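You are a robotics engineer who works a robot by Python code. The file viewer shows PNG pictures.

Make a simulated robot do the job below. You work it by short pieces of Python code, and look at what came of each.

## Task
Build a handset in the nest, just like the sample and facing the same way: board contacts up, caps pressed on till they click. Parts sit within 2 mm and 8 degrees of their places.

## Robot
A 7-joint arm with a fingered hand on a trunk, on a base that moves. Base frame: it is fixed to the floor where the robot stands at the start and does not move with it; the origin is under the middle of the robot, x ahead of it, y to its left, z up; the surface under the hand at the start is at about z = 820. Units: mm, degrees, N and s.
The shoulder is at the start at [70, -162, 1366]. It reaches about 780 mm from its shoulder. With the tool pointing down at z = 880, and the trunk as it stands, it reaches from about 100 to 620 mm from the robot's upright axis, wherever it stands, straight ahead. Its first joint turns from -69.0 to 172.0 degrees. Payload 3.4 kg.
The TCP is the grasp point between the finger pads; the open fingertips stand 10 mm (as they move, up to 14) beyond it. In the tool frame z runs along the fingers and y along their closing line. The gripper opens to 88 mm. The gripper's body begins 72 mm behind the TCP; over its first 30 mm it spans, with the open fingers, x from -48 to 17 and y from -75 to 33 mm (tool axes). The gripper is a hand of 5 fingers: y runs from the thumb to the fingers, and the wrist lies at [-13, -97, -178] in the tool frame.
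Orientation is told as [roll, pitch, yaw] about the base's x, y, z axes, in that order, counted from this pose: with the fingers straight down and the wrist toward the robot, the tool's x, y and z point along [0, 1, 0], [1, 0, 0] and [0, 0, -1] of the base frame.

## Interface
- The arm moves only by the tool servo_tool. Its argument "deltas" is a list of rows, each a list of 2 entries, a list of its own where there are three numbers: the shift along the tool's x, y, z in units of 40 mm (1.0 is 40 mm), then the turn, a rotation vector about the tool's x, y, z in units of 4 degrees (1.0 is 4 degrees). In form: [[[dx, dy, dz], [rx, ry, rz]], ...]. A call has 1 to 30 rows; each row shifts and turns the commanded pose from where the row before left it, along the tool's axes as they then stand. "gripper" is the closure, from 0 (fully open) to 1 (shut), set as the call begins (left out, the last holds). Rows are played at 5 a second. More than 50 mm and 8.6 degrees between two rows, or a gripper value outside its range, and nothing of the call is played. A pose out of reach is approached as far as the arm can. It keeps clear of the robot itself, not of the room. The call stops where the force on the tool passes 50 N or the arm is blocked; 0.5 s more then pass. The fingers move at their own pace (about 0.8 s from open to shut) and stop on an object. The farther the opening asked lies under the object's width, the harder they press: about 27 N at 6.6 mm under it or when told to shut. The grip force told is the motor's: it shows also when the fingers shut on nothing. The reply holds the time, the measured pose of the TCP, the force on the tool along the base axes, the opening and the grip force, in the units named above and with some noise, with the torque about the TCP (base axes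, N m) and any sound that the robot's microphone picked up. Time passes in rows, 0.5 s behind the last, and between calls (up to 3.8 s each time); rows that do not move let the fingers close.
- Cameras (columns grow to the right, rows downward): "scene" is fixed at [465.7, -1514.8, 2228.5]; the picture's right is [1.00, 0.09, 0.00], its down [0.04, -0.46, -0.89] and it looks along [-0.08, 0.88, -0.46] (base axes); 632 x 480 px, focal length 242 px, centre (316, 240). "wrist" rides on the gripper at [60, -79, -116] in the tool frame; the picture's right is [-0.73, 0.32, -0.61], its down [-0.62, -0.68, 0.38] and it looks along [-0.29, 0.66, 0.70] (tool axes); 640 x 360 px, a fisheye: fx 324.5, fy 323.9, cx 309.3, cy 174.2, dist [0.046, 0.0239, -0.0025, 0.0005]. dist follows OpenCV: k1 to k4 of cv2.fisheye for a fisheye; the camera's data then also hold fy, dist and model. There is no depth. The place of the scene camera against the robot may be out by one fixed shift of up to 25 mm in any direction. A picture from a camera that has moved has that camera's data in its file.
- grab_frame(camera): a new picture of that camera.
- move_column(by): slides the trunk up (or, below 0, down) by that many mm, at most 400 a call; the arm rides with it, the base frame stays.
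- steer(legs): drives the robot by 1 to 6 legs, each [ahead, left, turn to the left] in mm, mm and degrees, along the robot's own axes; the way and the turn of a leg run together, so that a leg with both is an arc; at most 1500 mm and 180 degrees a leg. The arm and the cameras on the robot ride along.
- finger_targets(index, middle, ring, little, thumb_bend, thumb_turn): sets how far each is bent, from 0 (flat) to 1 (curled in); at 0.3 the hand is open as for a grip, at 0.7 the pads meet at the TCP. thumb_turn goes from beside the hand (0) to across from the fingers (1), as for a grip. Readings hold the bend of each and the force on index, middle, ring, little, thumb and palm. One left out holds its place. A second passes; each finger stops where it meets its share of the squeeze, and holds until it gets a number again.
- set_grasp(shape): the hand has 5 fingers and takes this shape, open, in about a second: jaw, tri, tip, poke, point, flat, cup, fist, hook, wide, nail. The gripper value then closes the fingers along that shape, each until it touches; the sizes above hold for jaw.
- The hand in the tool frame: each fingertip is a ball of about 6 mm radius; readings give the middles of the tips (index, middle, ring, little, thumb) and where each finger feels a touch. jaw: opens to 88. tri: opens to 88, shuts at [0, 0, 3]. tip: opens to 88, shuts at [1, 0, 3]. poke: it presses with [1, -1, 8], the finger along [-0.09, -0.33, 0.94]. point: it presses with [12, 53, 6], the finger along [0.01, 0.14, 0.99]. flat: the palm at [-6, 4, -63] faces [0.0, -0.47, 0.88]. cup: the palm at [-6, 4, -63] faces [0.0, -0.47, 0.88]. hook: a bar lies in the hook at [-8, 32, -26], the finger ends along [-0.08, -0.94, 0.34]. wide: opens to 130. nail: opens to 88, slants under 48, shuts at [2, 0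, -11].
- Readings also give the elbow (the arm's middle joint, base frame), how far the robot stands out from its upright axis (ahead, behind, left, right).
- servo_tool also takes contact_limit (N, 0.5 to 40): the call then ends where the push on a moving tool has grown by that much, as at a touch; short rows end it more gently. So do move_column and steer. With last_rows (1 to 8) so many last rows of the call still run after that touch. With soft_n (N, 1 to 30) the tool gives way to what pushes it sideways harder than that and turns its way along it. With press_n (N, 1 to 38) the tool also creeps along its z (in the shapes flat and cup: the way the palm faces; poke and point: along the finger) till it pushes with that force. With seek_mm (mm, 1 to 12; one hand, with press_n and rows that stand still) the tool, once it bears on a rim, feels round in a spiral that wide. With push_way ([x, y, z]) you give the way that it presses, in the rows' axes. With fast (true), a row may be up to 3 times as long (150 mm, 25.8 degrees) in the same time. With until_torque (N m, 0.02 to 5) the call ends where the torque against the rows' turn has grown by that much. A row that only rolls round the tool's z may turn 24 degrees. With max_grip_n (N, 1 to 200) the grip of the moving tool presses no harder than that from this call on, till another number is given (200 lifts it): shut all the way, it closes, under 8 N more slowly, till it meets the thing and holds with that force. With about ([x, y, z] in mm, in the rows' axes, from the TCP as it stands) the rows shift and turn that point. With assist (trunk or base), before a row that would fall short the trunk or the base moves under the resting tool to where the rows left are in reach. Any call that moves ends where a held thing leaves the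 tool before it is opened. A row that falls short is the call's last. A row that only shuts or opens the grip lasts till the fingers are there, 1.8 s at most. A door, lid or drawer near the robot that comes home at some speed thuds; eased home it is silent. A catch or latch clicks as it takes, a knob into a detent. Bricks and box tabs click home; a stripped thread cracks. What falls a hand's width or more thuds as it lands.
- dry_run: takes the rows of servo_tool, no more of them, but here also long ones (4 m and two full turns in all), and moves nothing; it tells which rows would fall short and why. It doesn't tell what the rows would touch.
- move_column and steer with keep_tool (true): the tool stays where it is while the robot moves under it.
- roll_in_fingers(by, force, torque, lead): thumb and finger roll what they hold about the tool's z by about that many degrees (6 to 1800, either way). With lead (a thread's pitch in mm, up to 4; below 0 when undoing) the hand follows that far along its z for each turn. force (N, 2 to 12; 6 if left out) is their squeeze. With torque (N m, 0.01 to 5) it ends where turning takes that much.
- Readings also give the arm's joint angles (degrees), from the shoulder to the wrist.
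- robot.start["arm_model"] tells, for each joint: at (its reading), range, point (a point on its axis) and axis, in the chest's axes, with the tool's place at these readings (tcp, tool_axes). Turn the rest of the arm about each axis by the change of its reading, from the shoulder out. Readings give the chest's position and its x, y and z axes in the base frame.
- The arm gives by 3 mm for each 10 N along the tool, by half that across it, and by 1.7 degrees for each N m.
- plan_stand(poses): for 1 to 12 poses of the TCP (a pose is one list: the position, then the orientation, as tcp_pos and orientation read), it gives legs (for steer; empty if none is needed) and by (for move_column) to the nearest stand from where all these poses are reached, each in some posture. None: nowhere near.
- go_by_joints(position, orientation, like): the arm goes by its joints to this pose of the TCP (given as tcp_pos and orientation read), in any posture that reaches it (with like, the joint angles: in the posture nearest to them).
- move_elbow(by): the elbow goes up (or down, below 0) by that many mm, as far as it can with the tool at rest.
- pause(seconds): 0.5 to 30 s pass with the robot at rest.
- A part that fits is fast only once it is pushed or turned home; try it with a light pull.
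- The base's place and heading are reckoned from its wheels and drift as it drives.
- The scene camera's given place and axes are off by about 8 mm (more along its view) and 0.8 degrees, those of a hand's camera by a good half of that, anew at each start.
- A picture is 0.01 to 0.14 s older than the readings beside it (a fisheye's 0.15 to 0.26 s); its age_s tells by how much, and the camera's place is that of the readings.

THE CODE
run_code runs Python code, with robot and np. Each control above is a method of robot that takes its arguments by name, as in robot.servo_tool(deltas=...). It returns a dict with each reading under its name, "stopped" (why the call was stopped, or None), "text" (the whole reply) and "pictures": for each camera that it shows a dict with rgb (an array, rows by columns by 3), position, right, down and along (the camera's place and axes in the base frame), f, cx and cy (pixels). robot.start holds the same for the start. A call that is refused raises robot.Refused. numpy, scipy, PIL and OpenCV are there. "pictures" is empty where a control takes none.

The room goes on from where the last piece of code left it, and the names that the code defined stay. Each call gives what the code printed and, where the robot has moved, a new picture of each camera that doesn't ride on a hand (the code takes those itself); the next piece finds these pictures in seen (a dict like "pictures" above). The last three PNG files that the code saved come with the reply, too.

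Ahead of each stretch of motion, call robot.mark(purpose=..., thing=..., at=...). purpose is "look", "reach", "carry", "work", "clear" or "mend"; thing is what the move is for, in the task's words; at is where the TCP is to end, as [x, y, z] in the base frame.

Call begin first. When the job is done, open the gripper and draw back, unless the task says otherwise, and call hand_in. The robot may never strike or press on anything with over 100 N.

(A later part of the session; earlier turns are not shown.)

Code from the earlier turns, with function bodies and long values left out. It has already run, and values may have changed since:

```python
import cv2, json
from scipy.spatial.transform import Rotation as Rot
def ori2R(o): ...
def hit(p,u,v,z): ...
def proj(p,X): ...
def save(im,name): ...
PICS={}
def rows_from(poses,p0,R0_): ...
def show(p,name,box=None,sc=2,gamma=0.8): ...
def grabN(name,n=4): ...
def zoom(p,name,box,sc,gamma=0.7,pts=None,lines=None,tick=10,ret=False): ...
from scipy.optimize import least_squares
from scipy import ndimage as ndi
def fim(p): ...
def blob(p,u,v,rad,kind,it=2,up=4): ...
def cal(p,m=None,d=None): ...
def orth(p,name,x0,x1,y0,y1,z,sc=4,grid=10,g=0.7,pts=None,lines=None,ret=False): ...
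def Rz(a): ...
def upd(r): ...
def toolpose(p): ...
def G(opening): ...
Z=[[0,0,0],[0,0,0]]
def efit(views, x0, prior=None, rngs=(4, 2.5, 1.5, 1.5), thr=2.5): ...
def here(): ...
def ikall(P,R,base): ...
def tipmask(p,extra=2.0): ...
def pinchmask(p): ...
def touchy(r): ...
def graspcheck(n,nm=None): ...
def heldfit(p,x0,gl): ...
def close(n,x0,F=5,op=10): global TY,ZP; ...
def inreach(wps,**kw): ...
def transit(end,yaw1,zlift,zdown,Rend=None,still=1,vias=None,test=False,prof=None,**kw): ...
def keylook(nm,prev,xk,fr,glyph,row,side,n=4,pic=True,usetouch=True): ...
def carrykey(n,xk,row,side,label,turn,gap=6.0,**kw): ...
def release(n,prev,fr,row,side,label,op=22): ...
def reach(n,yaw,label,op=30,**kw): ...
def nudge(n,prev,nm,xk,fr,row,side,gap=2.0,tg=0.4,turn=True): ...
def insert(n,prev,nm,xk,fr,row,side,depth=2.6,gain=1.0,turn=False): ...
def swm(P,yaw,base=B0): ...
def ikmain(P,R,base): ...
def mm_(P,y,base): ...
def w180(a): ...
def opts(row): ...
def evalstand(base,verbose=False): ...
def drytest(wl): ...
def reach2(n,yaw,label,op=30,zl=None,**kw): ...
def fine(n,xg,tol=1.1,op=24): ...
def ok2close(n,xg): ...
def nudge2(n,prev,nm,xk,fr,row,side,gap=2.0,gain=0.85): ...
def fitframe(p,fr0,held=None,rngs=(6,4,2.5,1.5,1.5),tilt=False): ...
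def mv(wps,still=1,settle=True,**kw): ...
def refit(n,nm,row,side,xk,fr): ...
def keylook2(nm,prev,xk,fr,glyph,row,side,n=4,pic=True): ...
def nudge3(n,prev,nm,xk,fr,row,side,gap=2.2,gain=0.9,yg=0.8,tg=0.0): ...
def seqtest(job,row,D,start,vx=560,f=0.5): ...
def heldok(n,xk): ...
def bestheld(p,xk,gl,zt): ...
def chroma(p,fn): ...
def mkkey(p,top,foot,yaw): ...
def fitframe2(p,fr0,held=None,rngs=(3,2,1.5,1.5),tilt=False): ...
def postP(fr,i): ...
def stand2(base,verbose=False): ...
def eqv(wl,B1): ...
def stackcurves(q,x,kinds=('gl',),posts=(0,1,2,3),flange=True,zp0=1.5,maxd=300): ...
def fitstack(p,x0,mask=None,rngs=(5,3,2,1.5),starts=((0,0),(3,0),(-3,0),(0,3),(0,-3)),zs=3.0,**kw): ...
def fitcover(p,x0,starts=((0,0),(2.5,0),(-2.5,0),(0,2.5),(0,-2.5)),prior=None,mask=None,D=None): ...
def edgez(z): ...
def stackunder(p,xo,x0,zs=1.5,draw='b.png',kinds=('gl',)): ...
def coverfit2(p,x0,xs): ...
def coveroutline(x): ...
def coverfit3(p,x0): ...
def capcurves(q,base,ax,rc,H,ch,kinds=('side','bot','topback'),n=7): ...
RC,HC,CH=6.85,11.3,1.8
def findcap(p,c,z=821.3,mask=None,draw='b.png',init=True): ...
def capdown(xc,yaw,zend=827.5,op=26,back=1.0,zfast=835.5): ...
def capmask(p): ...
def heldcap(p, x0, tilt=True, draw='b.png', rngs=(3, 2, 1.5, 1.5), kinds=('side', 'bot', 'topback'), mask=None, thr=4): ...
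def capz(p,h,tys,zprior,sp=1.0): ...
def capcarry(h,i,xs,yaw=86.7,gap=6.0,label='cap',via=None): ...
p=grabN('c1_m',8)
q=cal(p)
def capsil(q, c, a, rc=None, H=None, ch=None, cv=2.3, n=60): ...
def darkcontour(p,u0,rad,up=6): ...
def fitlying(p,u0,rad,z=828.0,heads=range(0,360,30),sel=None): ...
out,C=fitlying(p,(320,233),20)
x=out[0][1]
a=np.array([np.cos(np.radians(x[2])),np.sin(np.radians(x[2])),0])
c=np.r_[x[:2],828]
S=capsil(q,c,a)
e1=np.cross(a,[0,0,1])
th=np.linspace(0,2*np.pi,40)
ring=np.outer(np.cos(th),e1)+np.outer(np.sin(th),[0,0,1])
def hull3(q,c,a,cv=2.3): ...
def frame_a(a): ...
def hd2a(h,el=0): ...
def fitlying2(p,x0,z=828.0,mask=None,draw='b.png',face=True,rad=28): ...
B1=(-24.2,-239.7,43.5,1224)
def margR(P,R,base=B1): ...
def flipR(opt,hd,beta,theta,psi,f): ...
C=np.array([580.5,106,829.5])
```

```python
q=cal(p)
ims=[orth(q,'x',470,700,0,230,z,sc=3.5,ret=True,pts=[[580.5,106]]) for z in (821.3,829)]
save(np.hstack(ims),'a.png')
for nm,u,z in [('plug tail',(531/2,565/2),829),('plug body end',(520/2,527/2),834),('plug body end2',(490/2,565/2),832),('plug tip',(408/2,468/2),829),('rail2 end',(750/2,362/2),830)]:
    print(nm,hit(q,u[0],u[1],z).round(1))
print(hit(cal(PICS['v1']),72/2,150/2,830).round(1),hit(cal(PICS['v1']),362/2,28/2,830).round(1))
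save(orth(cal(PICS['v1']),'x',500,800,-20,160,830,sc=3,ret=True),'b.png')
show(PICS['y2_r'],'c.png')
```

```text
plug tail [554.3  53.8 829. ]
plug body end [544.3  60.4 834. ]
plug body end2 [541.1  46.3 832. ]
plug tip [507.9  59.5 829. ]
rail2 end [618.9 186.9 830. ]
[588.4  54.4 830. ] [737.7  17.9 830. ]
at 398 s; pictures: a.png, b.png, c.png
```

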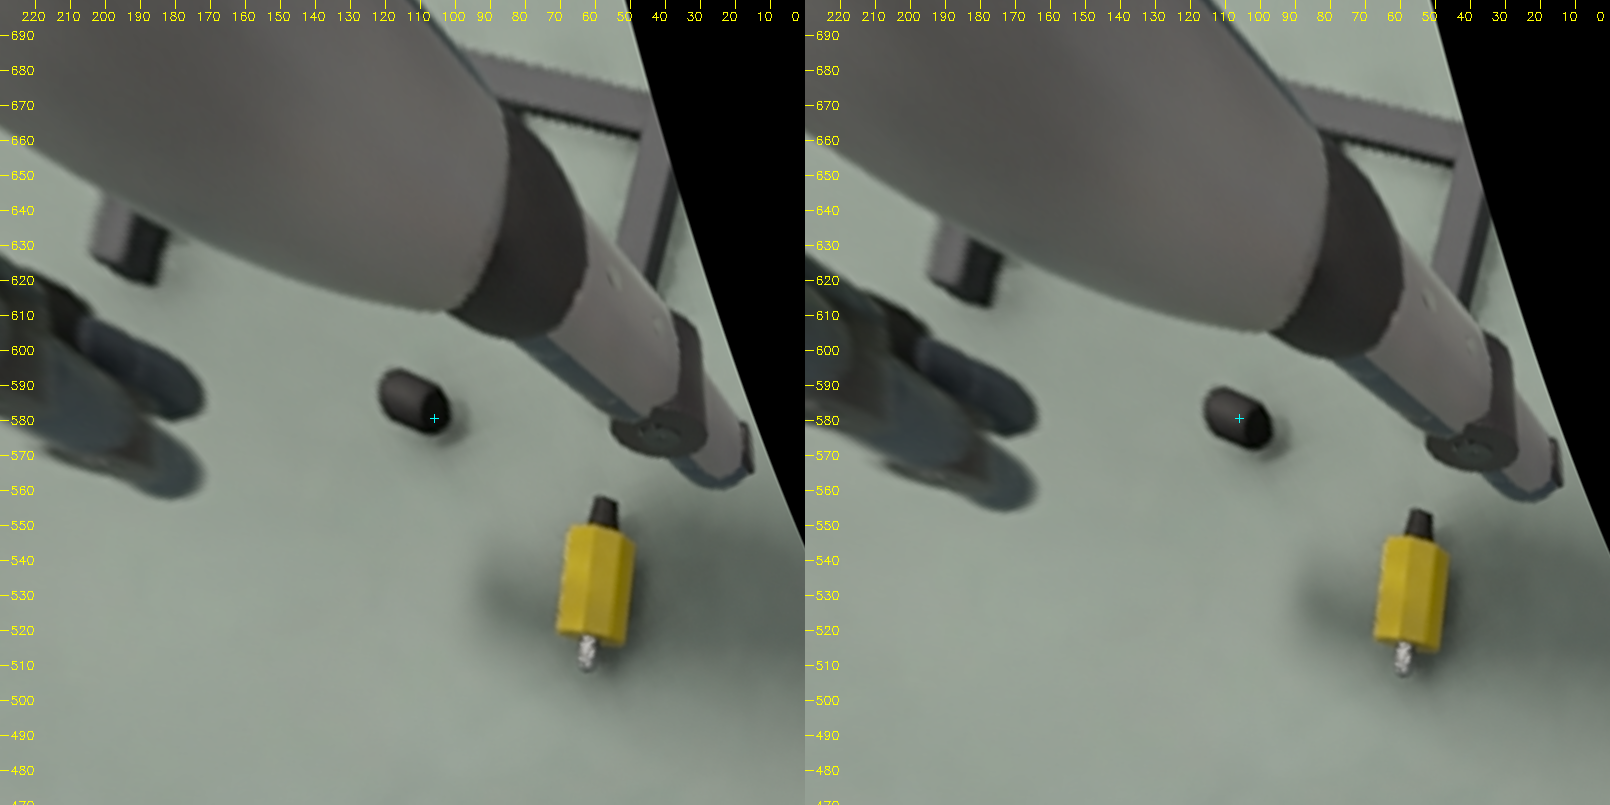

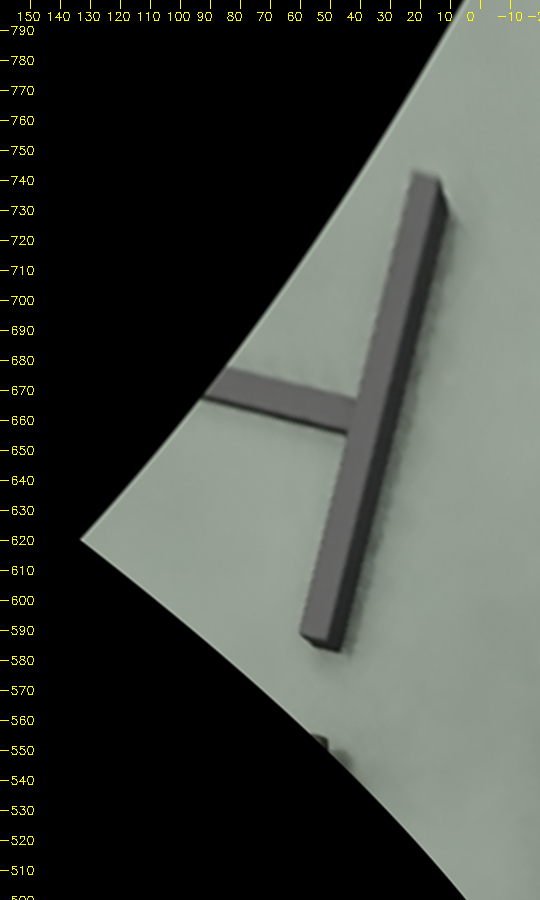

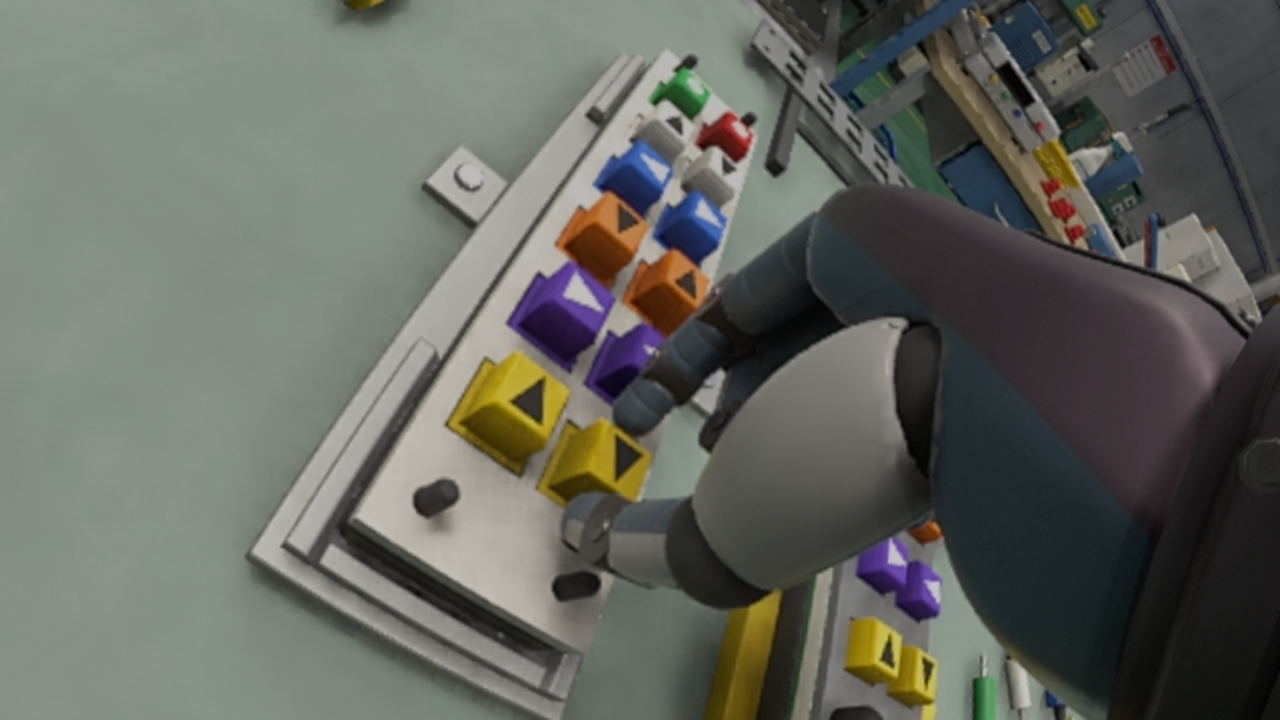

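```python
PIV=np.array([0.6,-0.9,2.7])
def flipposes(Cp,hd,beta,theta,psi,n,zend,zmid=5.0):
    out=[]
    w=np.ones(n);w[0]=0.55;w[-1]=0.45;w[-2]=0.85;fs=np.cumsum(w)/w.sum()
    for f in fs:
        R_=flipR(1,hd,beta,theta,psi,f)
        z=Cp[2]+(zend-Cp[2])*f+zmid*min(1,f/0.12,(1-f)/0.15)
        out.append((np.r_[Cp[:2],z]-R_@PIV,R_))
    return out
t,R=here();Cp=np.array([580.2,105.4,827.3])
for beta,theta in ((28,75),(30,75)):
  for psi in (75,90,105,120):
    Rp=flipR(1,246.3,beta,0,0,0);tp=Cp-Rp@PIV
    pre=[(t+(tp+[0,0,25]-t)*f,R@Rot.from_rotvec(Rot.from_matrix(R.T@Rp).as_rotvec()*f).as_matrix()) for f in (0.25,0.5,0.75,1)]+[(tp,Rp)]
    fl=flipposes(Cp,246.3,beta,theta,psi,10,828.6)
    d=robot.dry_run(deltas=rows_from(pre+fl,t,R))
    print(beta,theta,psi,[round(margR(a,b)) for a,b in [pre[-1]]+fl[1::2]],d['text'].split('fingertips')[0].strip()[:200])
```

```text
28 75 75 [27, 30, 25, -99, -99, 24] would fall short: row 11, 12 (row 11: the arm is stretched; short by 2.0 mm and 6.0 degrees; another posture of the arm reaches the last pose; with assist the robot looks for a place from which the ro
28 75 90 [27, 31, 32, 28, 32, 32] every row is in reach
28 75 105 [27, 32, 34, 36, 37, 41] every row is in reach
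28 75 120 [27, 34, 38, 40, 46, 52] every row is in reach
30 75 75 [25, 31, 30, -99, -99, 26] every row is in reach
30 75 90 [25, 31, 33, 30, 33, 32] every row is in reach
30 75 105 [25, 33, 36, 37, 39, 43] every row is in reach
30 75 120 [25, 34, 38, 41, 47, 52] every row is in reach
at 401 s; pictures: scene
```

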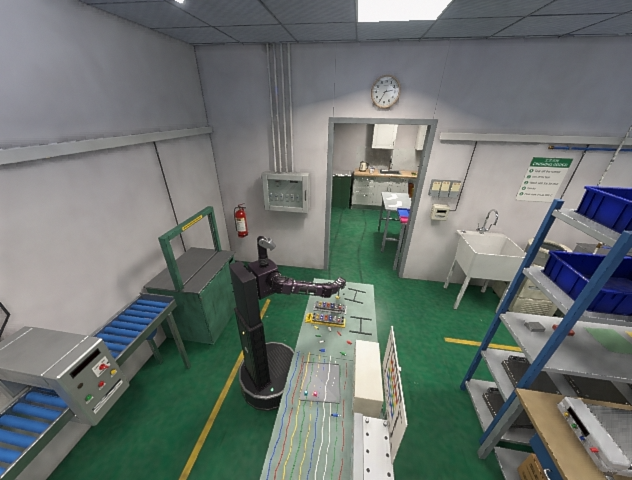

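```python
robot.mark(purpose='mend',thing='cap 1',at=[580.0,105.5,830.0])
r=upd(robot.set_grasp(shape='tip'))
BETA=30
Rp=flipR(1,246.3,BETA,0,0,0);Cp=np.array([580.2,105.4,827.5]);tp=Cp-Rp@PIV
r=mv([(tp+[0,0,42],Rp),(tp+[0,0,14],Rp)],v=24,w=7.5,acc=8,blend=12,vend=3,still=0,gripper=G(26))
print(r['elbow'],r['fingertips'],r.get('touch'))
p=grabN('c1_n',8);q=cal(p)
show(p,'a.png')
u=proj(q,np.array([580.5,106,827.5]));u=blob(p,u[0],u[1],26,'dark');c0=hit(q,u[0],u[1],827.3);print(u,c0)
xl=fitlying2(p,[c0[0],c0[1],246.3],z=827.3,mask=pinchmask(p),rad=30)
```

```text
t 401.9 stop None tcp [537.1, 62.9, 890.5] ori [-0.1, -0.1, 86.9] F [0.6, 0.2, 0.2] T [-0.01, 0.0, 0.01] open 77.2 gf 0.0
t 406.5 stop None tcp [580.9, 103.9, 844.6] ori [30.2, -0.4, -23.7] F [0.0, -0.2, 0.1] T [-0.01, -0.01, -0.01] open 23.0 gf 0.0
   q [59.0, 21.2, -78.7, 57.5, 16.5, -65.5, 132.5]
t 407.0 stop None tcp [580.8, 103.9, 844.7] ori [30.2, -0.4, -23.6] F [-0.1, -0.4, 0.2] T [0.01, 0.0, -0.01] open 23.0 gf 0.0
[385.0, -190.8, 1073.8] [[0.0, 19.4, 4.2], [-6.3, -3.1, -38.8], [-21.2, -5.6, -46.6], [-31.4, -7.1, -51.1], [-0.4, -19.2, 3.0]] None
[297.96295174 251.79423386] [578.32160105 107.75241925 827.3       ]
lying [579.47 108.35 247.14] 41 0.14 [(4, 0.04), (0, None), (0, None), (10, 0.01), (11, 0.25), (9, -0.01), (7, 0.12)]
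at 407 s; pictures: scene, a.png, b.png
```

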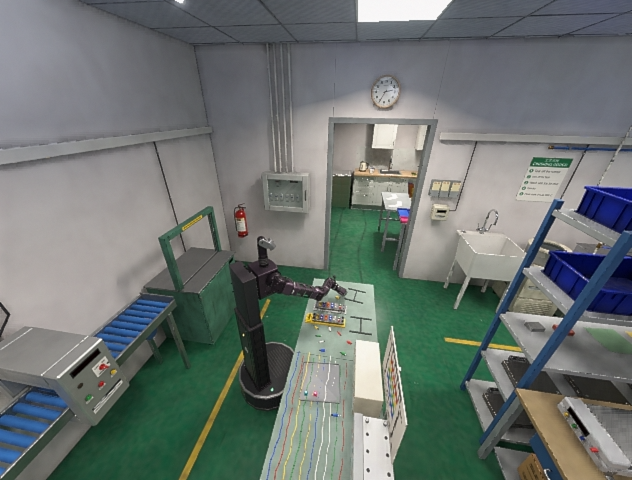

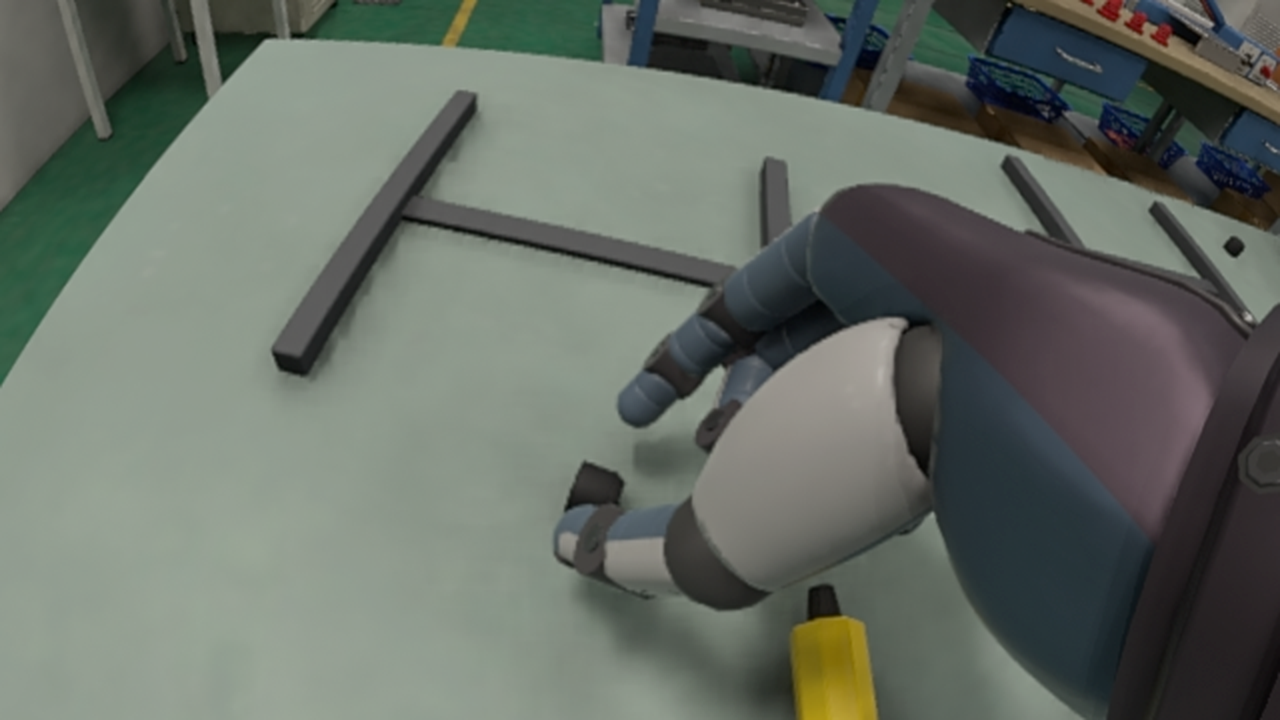

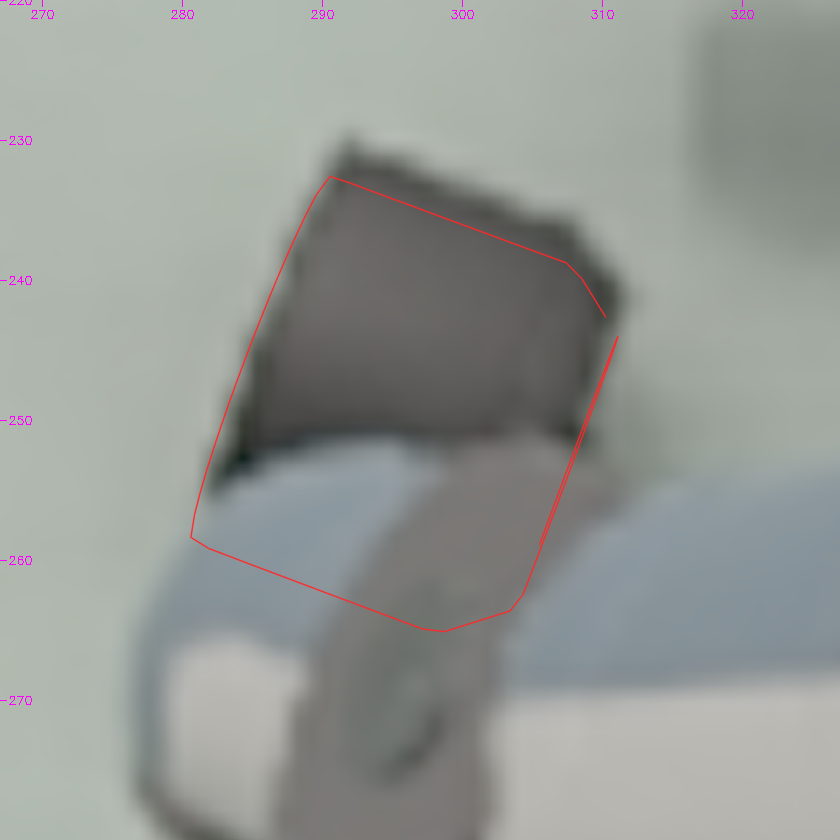

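```python
xl=fitlying2(p,[581.5,107.3,247],z=827.3,mask=tipmask(p),rad=30,face=False)
t,R=toolpose(p);print(R.T@(np.r_[xl[:2],827.3]-t), q['position'])
```

```text
lying [580.99 107.79 246.72] 41 0.09 [(6, 0.03), (0, None), (3, 0.07), (11, 0.01), (11, -0.02), (10, -0.0)]
[-5.62016206 -1.49340054 16.85512876] [507.35895145 130.99718564 967.65883563]
at 407 s; pictures: b.png
```

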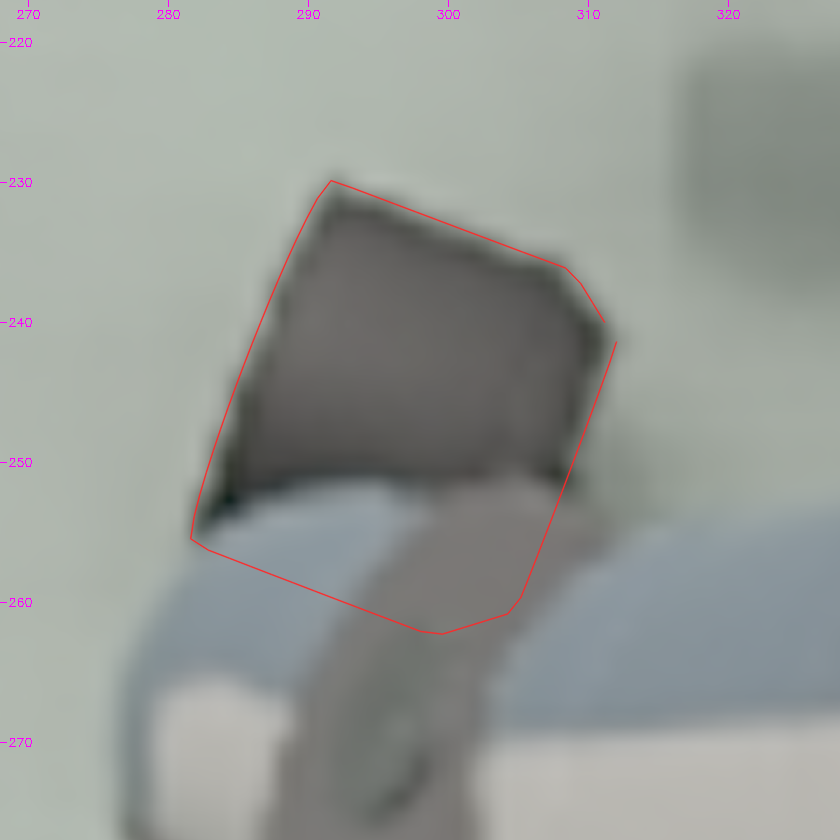

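```python
Rp=flipR(1,246.7,BETA,0,0,0);Cp=np.array([xl[0],xl[1],827.3]);tp=Cp-Rp@PIV
t,R=here()
zs=[12,9,6,4,2.6,1.6,0.8,0,-0.7,-1.4,-2.1,-2.8]
poses=[(np.r_[t[:2]+(tp[:2]-t[:2])*min(1,(i+1)/3),tp[2]+z],Rp) for i,z in enumerate(zs)]
rows=rows_from(poses,t,R)
r=upd(robot.servo_tool(deltas=rows,contact_limit=2.0))
r=upd(robot.pause(seconds=0.5));print(r.get('touch'),r['finger forces'],r['mean force'],r['fingertips'])
p=grabN('c1_o',8);q=cal(p);t,R=toolpose(p)
print('pivot z',(t+R@PIV).round(2))
zoom(p,'a.png',(230,160,450,360),5,gamma=0.6)
xl=fitlying2(p,xl,z=827.3,mask=tipmask(p),rad=30,face=False)
print(R.T@(np.r_[xl[:2],827.3]-t))
```

```text
t 409.4 stop stopped in row 10: the force on the tool changed by as much as was asked; the commanded pose now lies on the row's line, as far along as the tool got tcp [581.8, 105.1, 831.2] ori [29.9, 0.1, -23.3] F [0.4, 0.6, 0.1] T [-0.02, 0.0, -0.01] open 26.6 gf 0.0
t 410.0 stop None tcp [581.6, 105.2, 831.5] ori [30.1, 0.2, -23.2] F [-0.4, -0.4, 0.0] T [0.03, 0.02, 0.04] open 22.7 gf 0.0
[None, None, None, None, [-4.3, -21.0, 10.1]] [0.0, 0.0, 0.1, 0.0, 0.8, 0.1] [-0.12, -0.08, 0.7] [[0.0, 19.4, 4.2], [-6.3, -3.1, -38.8], [-21.2, -5.6, -46.6], [-31.4, -7.1, -51.1], [0.5, -19.9, 2.5]]
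pivot z [581.51 107.27 829.46]
lying [580.85 106.67 246.42] 56 0.19 [(11, 0.28), (3, 0.12), (10, 0.59), (11, 0.03), (11, 0.16), (10, 0.11)]
[-1.1847146  -1.25660388  4.16879607]
at 410 s; pictures: scene, a.png, b.png
```

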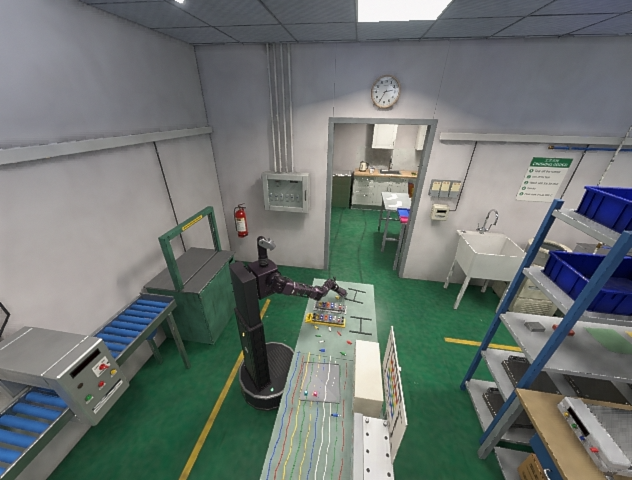

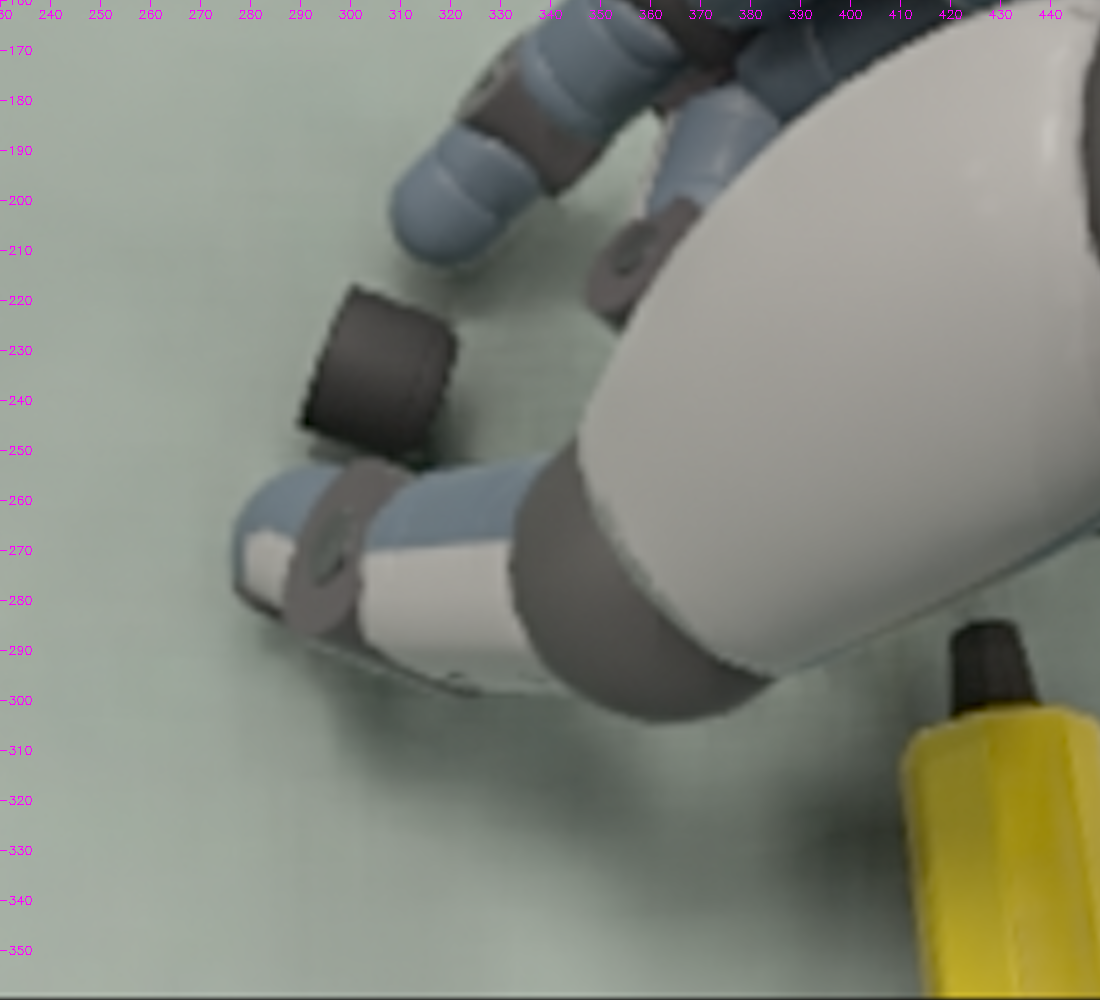

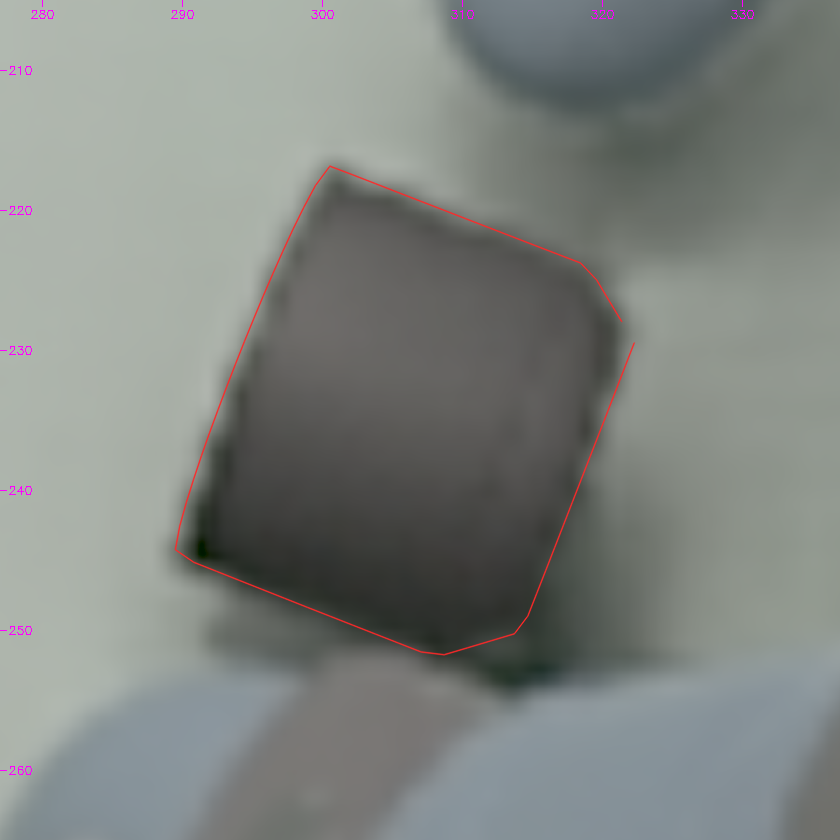

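```python
t,R=here();a=hd2a(246.5)
k=np.cross(R[:,1],[0,0,-1.]);k/=np.linalg.norm(k)
pv=t+R@np.array([0,-15,2.0])
poses=[]
for f in (0.1,0.3,0.65,1,1):
    D=Rot.from_rotvec(k*np.radians(5*f)).as_matrix();poses.append((pv+D@(t-pv)+a*0.8*f+[0,0,-0.1*f],D@R))
r=upd(robot.servo_tool(deltas=rows_from(poses,t,R),gripper=G(17.5),max_grip_n=2))
r=upd(robot.pause(seconds=0.5));print(r.get('touch'),r['finger forces'],r['mean force'],r['fingertips'])
p=grabN('c1_p',8);q=cal(p);t,R=toolpose(p)
print('pivot z',(t+R@PIV).round(2))
zoom(p,'a.png',(230,160,450,360),5,gamma=0.6)
xl=fitlying2(p,xl,z=827.3,mask=tipmask(p),rad=30,face=False)
print(R.T@(np.r_[xl[:2],827.3]-t))
```

```text
t 411.5 stop None tcp [582.3, 103.0, 830.5] ori [30.1, 4.8, -23.2] F [0.1, -1.3, 4.3] T [-0.04, -0.05, -0.02] open 19.8 gf 0.1
t 412.1 stop None tcp [581.2, 104.7, 831.9] ori [30.1, 4.7, -23.2] F [0.5, -0.3, 4.5] T [-0.03, -0.06, -0.02] open 18.2 gf 0.2
[[-4.1, 15.3, 8.7], None, None, None, None] [5.2, 0.1, 0.0, 0.0, 0.0, 0.1] [0.35, -0.53, 4.95] [[-0.1, 14.2, 3.0], [-7.0, -2.9, -39.8], [-21.2, -5.6, -46.6], [-31.5, -6.8, -51.6], [-0.4, -14.4, 1.9]]
pivot z [580.96 106.84 829.95]
lying [581.7  107.5  249.79] 37 0.30 [(9, 1.17), (0, None), (2, -0.81), (11, 0.18), (11, 0.1), (4, -0.19)]
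[ 0.07109903 -0.26284982  5.40413675]
at 412 s; pictures: scene, a.png, b.png
```

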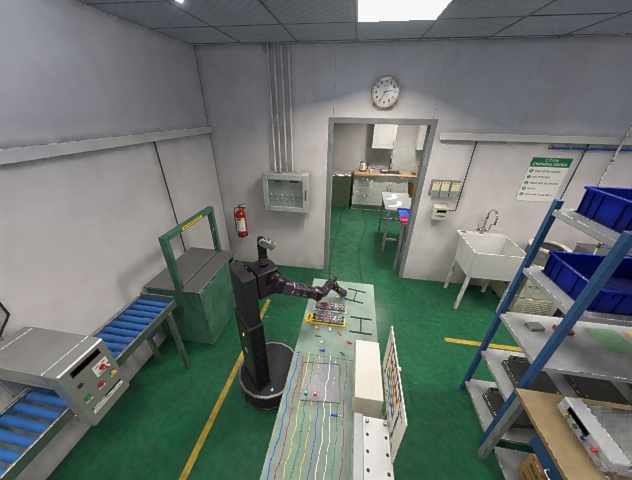

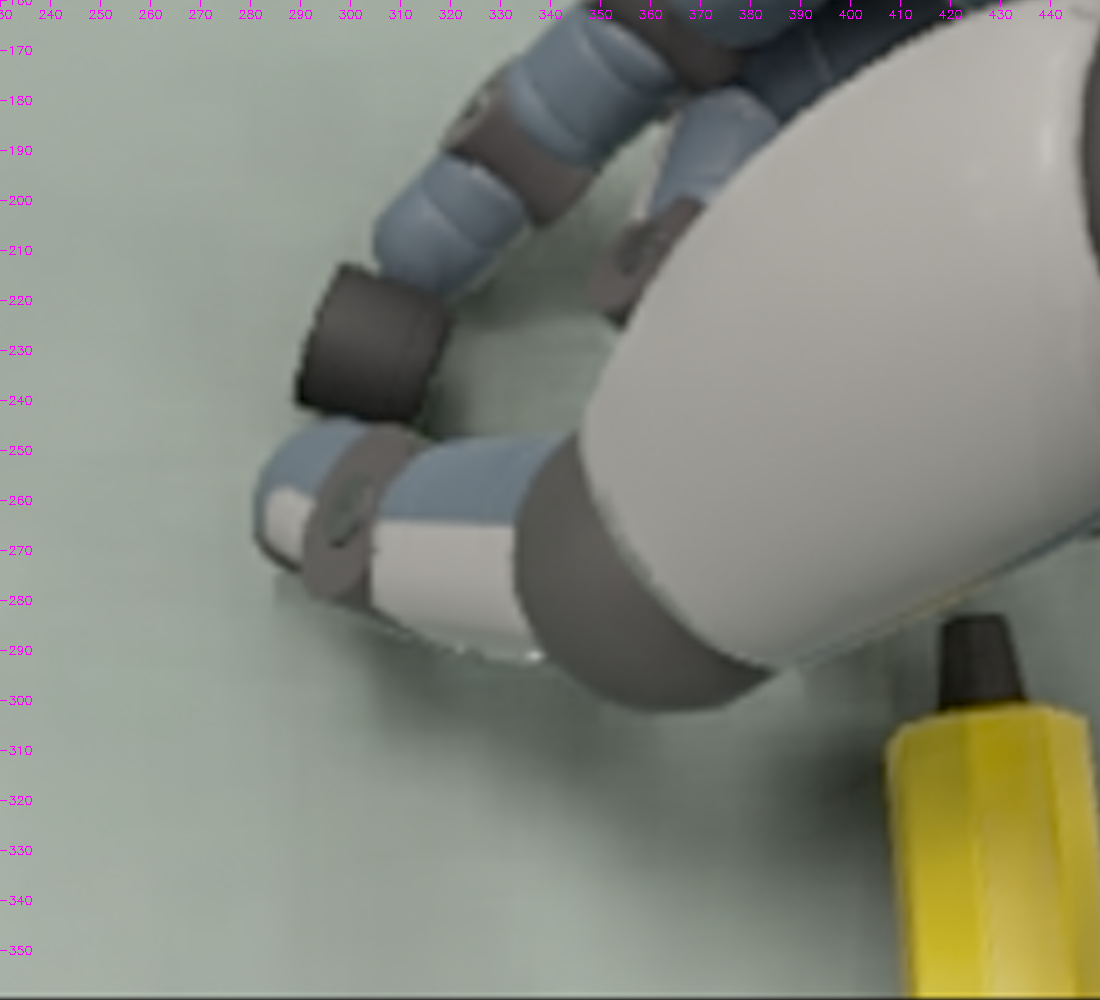

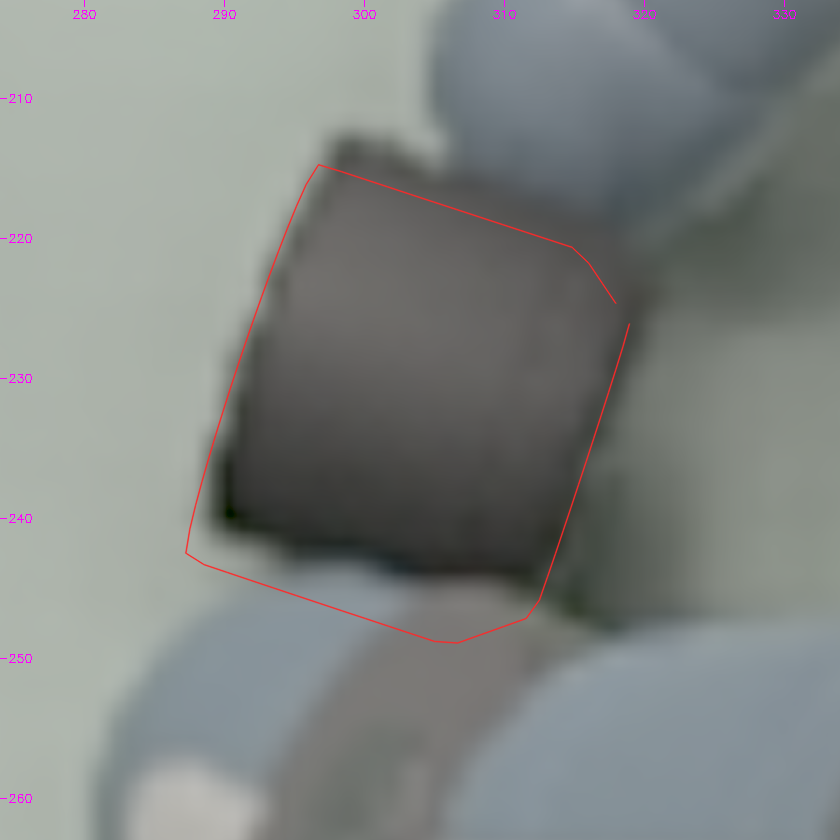

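```python
xl=fitlying2(p,[582.9,107.0,247],z=827.5,mask=tipmask(p),rad=30,face=False,draw=None)
t,R=toolpose(p);kc=R.T@(np.r_[xl[:2],827.5]-t);print(kc)
t,R=here();pv=t+R@np.array([0,-14.4,2.0]);yh=R[:,1].copy();yh[2]=0;yh/=np.linalg.norm(yh)
poses=[]
for f,g in ((0.5,0),(1,0.3),(1,1),(1,1)):
    D=Rot.from_rotvec(k*np.radians(-3.5*f)).as_matrix();poses.append((pv+D@(t-pv)+yh*np.clip(kc[1]+0.9,-2,2)*0.8*g-a*0.4*g+[0,0,0.4*f],D@R))
r=upd(robot.servo_tool(deltas=rows_from(poses,t,R)))
r=upd(robot.pause(seconds=1.0));print(r.get('touch'),r['finger forces'],r['mean force'],r['fingertips'])
p=grabN('c1_q',8);q=cal(p);t,R=toolpose(p)
print('pivot z',(t+R@PIV).round(2))
zoom(p,'a.png',(230,160,450,360),5,gamma=0.6)
def lyingbest(p,x0,z,draw='b.png'):
    import io,contextlib
    best=None
    for dx,dy in ((0,0),(1.5,-0.6),(-1.5,0.6),(0.6,1.5),(-0.6,-1.5)):
        buf=io.StringIO()
        with contextlib.redirect_stdout(buf): x=fitlying2(p,[x0[0]+dx,x0[1]+dy,246.7],z=z,mask=tipmask(p),rad=30,face=False,draw=None)
        w=buf.getvalue().split(']')[1].split();sc=int(w[0])/(1+3*float(w[1]))
        if best is None or sc>best[0]: best=(sc,x)
    return fitlying2(p,best[1],z=z,mask=tipmask(p),rad=30,face=False,draw=draw)
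xl=lyingbest(p,xl,827.5)
print(R.T@(np.r_[xl[:2],827.5]-t))
```

```text
lying [582.84 106.87 245.77] 46 0.39 [(11, 0.39), (1, 0.26), (6, 0.42), (11, 0.25), (11, 0.15), (6, 0.75)]
[0.10445032 1.0073967  5.0702679 ]
t 413.1 stop None tcp [582.2, 104.4, 830.9] ori [30.0, 1.7, -23.2] F [-0.5, 0.4, 3.6] T [0.01, -0.03, 0.02] open 17.8 gf 0.1
t 414.1 stop None tcp [582.3, 104.2, 831.0] ori [29.9, 1.7, -23.1] F [-1.2, 0.7, 2.1] T [-0.01, -0.04, -0.01] open 17.8 gf 0.0
[[-5.0, 15.0, 9.2], None, None, None, None] [2.4, 0.0, 0.0, 0.1, 0.0, 0.0] [-0.53, 0.83, 3.25] [[-0.7, 13.8, 4.1], [-7.0, -2.9, -39.8], [-21.2, -5.6, -46.6], [-31.5, -6.8, -51.6], [-0.4, -14.4, 1.9]]
pivot z [582.15 106.3  828.99]
lying [583.2 106.1 246.3] 42 0.19 [(9, 0.22), (0, None), (6, 0.54), (11, 0.05), (11, 0.05), (5, 0.62)]
[0.07088457 0.18626028 4.07696583]
at 414 s; pictures: scene, a.png, b.png
```

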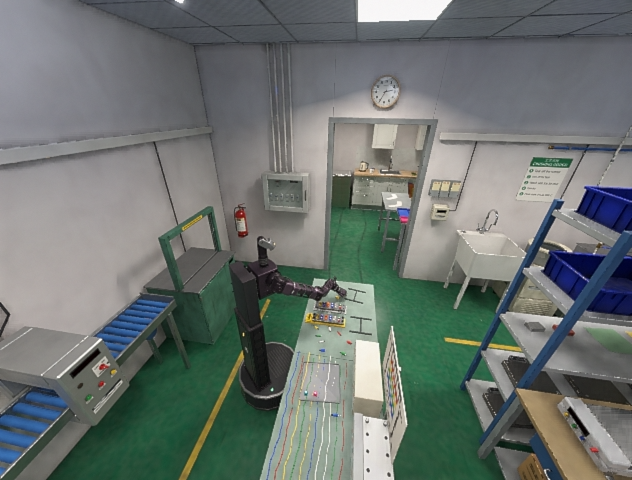

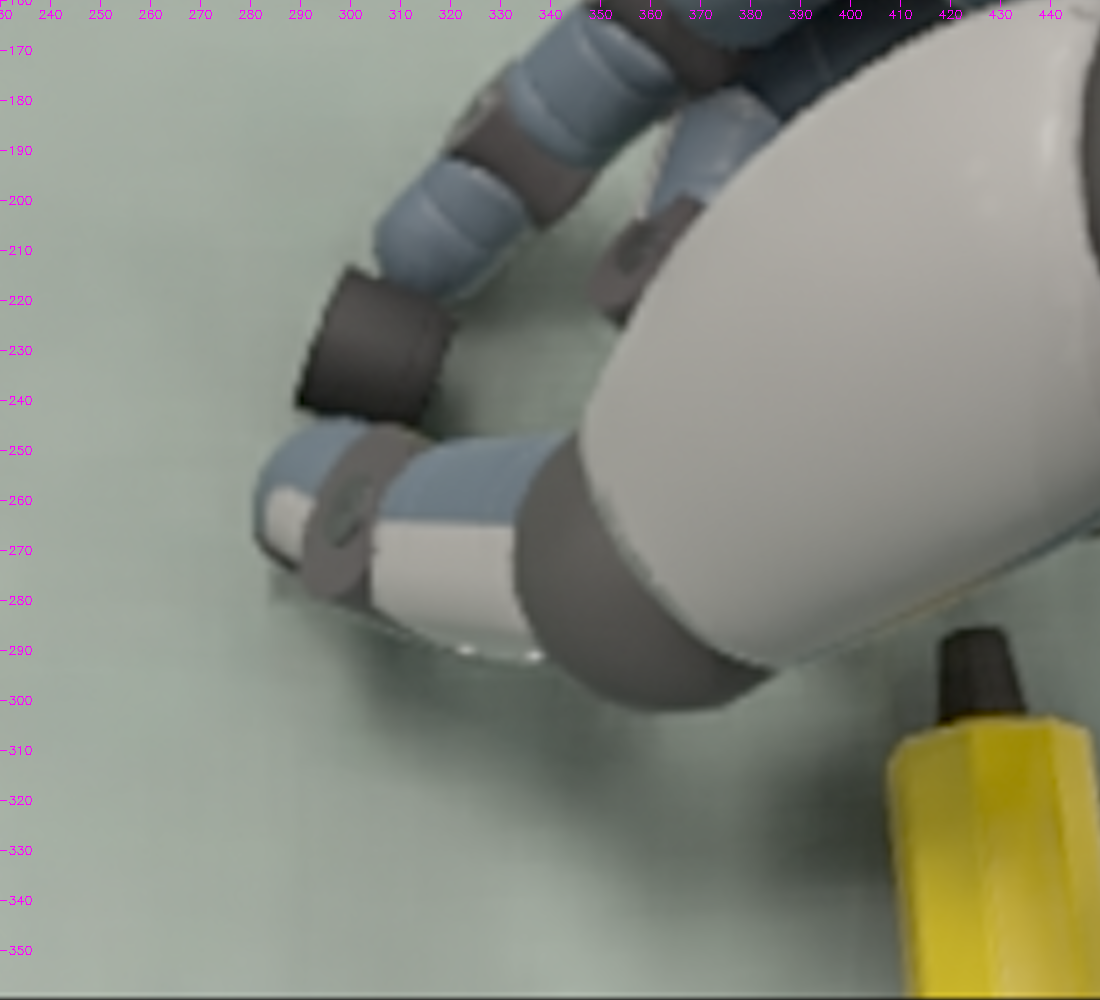

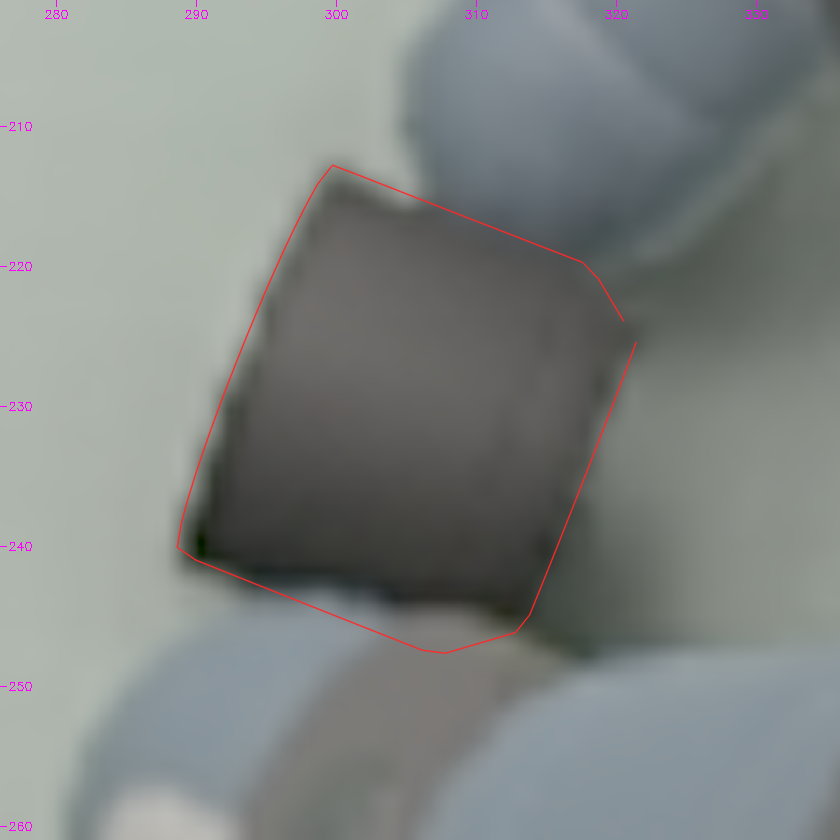

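```python
t,R=here();pv=t+R@np.array([0,-14.4,2.0])
D=Rot.from_rotvec(k*np.radians(-0.8)).as_matrix();P1=(pv+D@(t-pv)+[0,0,0.2],D@R)
def flip2(t,R,theta=77,psi=100,n=8,zend=830.0,zmid=5.0,hd=246.5):
    a=hd2a(hd);ax=np.cross([0,0,1.],a);C=t+R@PIV;out=[]
    w=np.ones(n);w[0]=0.6;w[-1]=0.5;w[-2]=0.9;fs=np.cumsum(w)/w.sum()
    for i,f in enumerate(fs):
        R_=Rz(psi*f)@Rot.from_rotvec(-ax*np.radians(theta*f)).as_matrix()@R
        z=C[2]+(zend-C[2])*f+zmid*[0.7,1,1,1,1,1,0.6,0][i]
        out.append((np.r_[C[:2],z]-R_@PIV,R_))
    return out
def rowsfast(poses,t,R):
    rows=[]
    for P,R_ in poses:
        rows.append([[float(v) for v in R.T@(P-t)/40],[float(v) for v in Rot.from_matrix(R.T@R_).as_rotvec(degrees=True)/4]]);t,R=P,R_
    return rows
fl=flip2(*P1);rw=rowsfast([P1]+fl,t,R)
d=robot.dry_run(deltas=rw);print(d['text'].split('fingertips')[0][:200],[round(4*np.linalg.norm(x[1]),1) for x in rw])
assert 'every row is in reach' in d['text']
r=upd(robot.servo_tool(deltas=rowsfast([P1]*4,t,R),gripper=G(7),max_grip_n=2))
ft=r['fingertips'];print(ft[0],ft[4],r.get('touch'),r['finger forces'],r.get('mean force'))
p=grabN('c1_s',4);zoom(p,'a.png',(250,170,370,290),7,gamma=0.6)
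span=ft[0][1]-ft[4][1];ff=r['finger forces']
if 20<span<26 and ff[0]>1 and ff[4]>1:
    t,R=here();rw=rowsfast(flip2(t,R),t,R)
    r=upd(robot.servo_tool(deltas=rw,fast=True))
    print(r['fingertips'][0],r['fingertips'][4],r.get('touch'),r['finger forces'],r['elbow'])
    p=grabN('c1_t',1)
    if not r['stopped']:
        r=upd(robot.servo_tool(deltas=[Z,Z],gripper=G(26)))
    zoom(p,'b.png',(230,150,400,320),5,gamma=0.6)
    p=grabN('c1_u',6);zoom(p,'c.png',(150,100,450,360),3.5,gamma=0.6)
```

```text
every row is in reach
 [np.float64(0.8), np.float64(10.8), np.float64(18.0), np.float64(18.0), np.float64(18.0), np.float64(18.0), np.float64(18.0), np.float64(16.2), np.float64(9.0)]
t 415.8 stop None tcp [582.4, 103.7, 830.1] ori [29.9, 0.6, -23.1] F [0.5, 0.3, 1.3] T [0.0, -0.05, 0.03] open 11.1 gf 2.2
[0.6, 9.9, 4.3] [0.7, -12.8, 1.3] [[-2.3, 7.8, 5.9], None, None, None, [0.1, -7.9, 1.1]] [3.5, 0.0, 0.0, 0.0, 1.8, 0.0] [0.08, -0.44, 1.26]
t 417.9 stop None tcp [581.7, 108.3, 830.6] ori [-47.1, 0.5, 75.9] F [-0.7, -0.6, 0.0] T [0.03, -0.01, 0.0] open 11.1 gf 2.5
[0.6, 9.9, 4.3] [0.7, -12.8, 1.3] [[-0.2, 6.9, 3.0], None, None, None, [0.0, -8.9, 2.4]] [1.8, 0.1, 0.0, 0.0, 1.7, 0.1] [388.1, -171.5, 1100.4]
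t 419.3 stop None tcp [580.8, 107.6, 832.3] ori [-47.0, 0.4, 75.8] F [-0.6, 0.3, -0.4] T [-0.01, 0.01, -0.01] open 25.0 gf 0.1
at 419 s; pictures: scene, a.png, b.png, c.png
```

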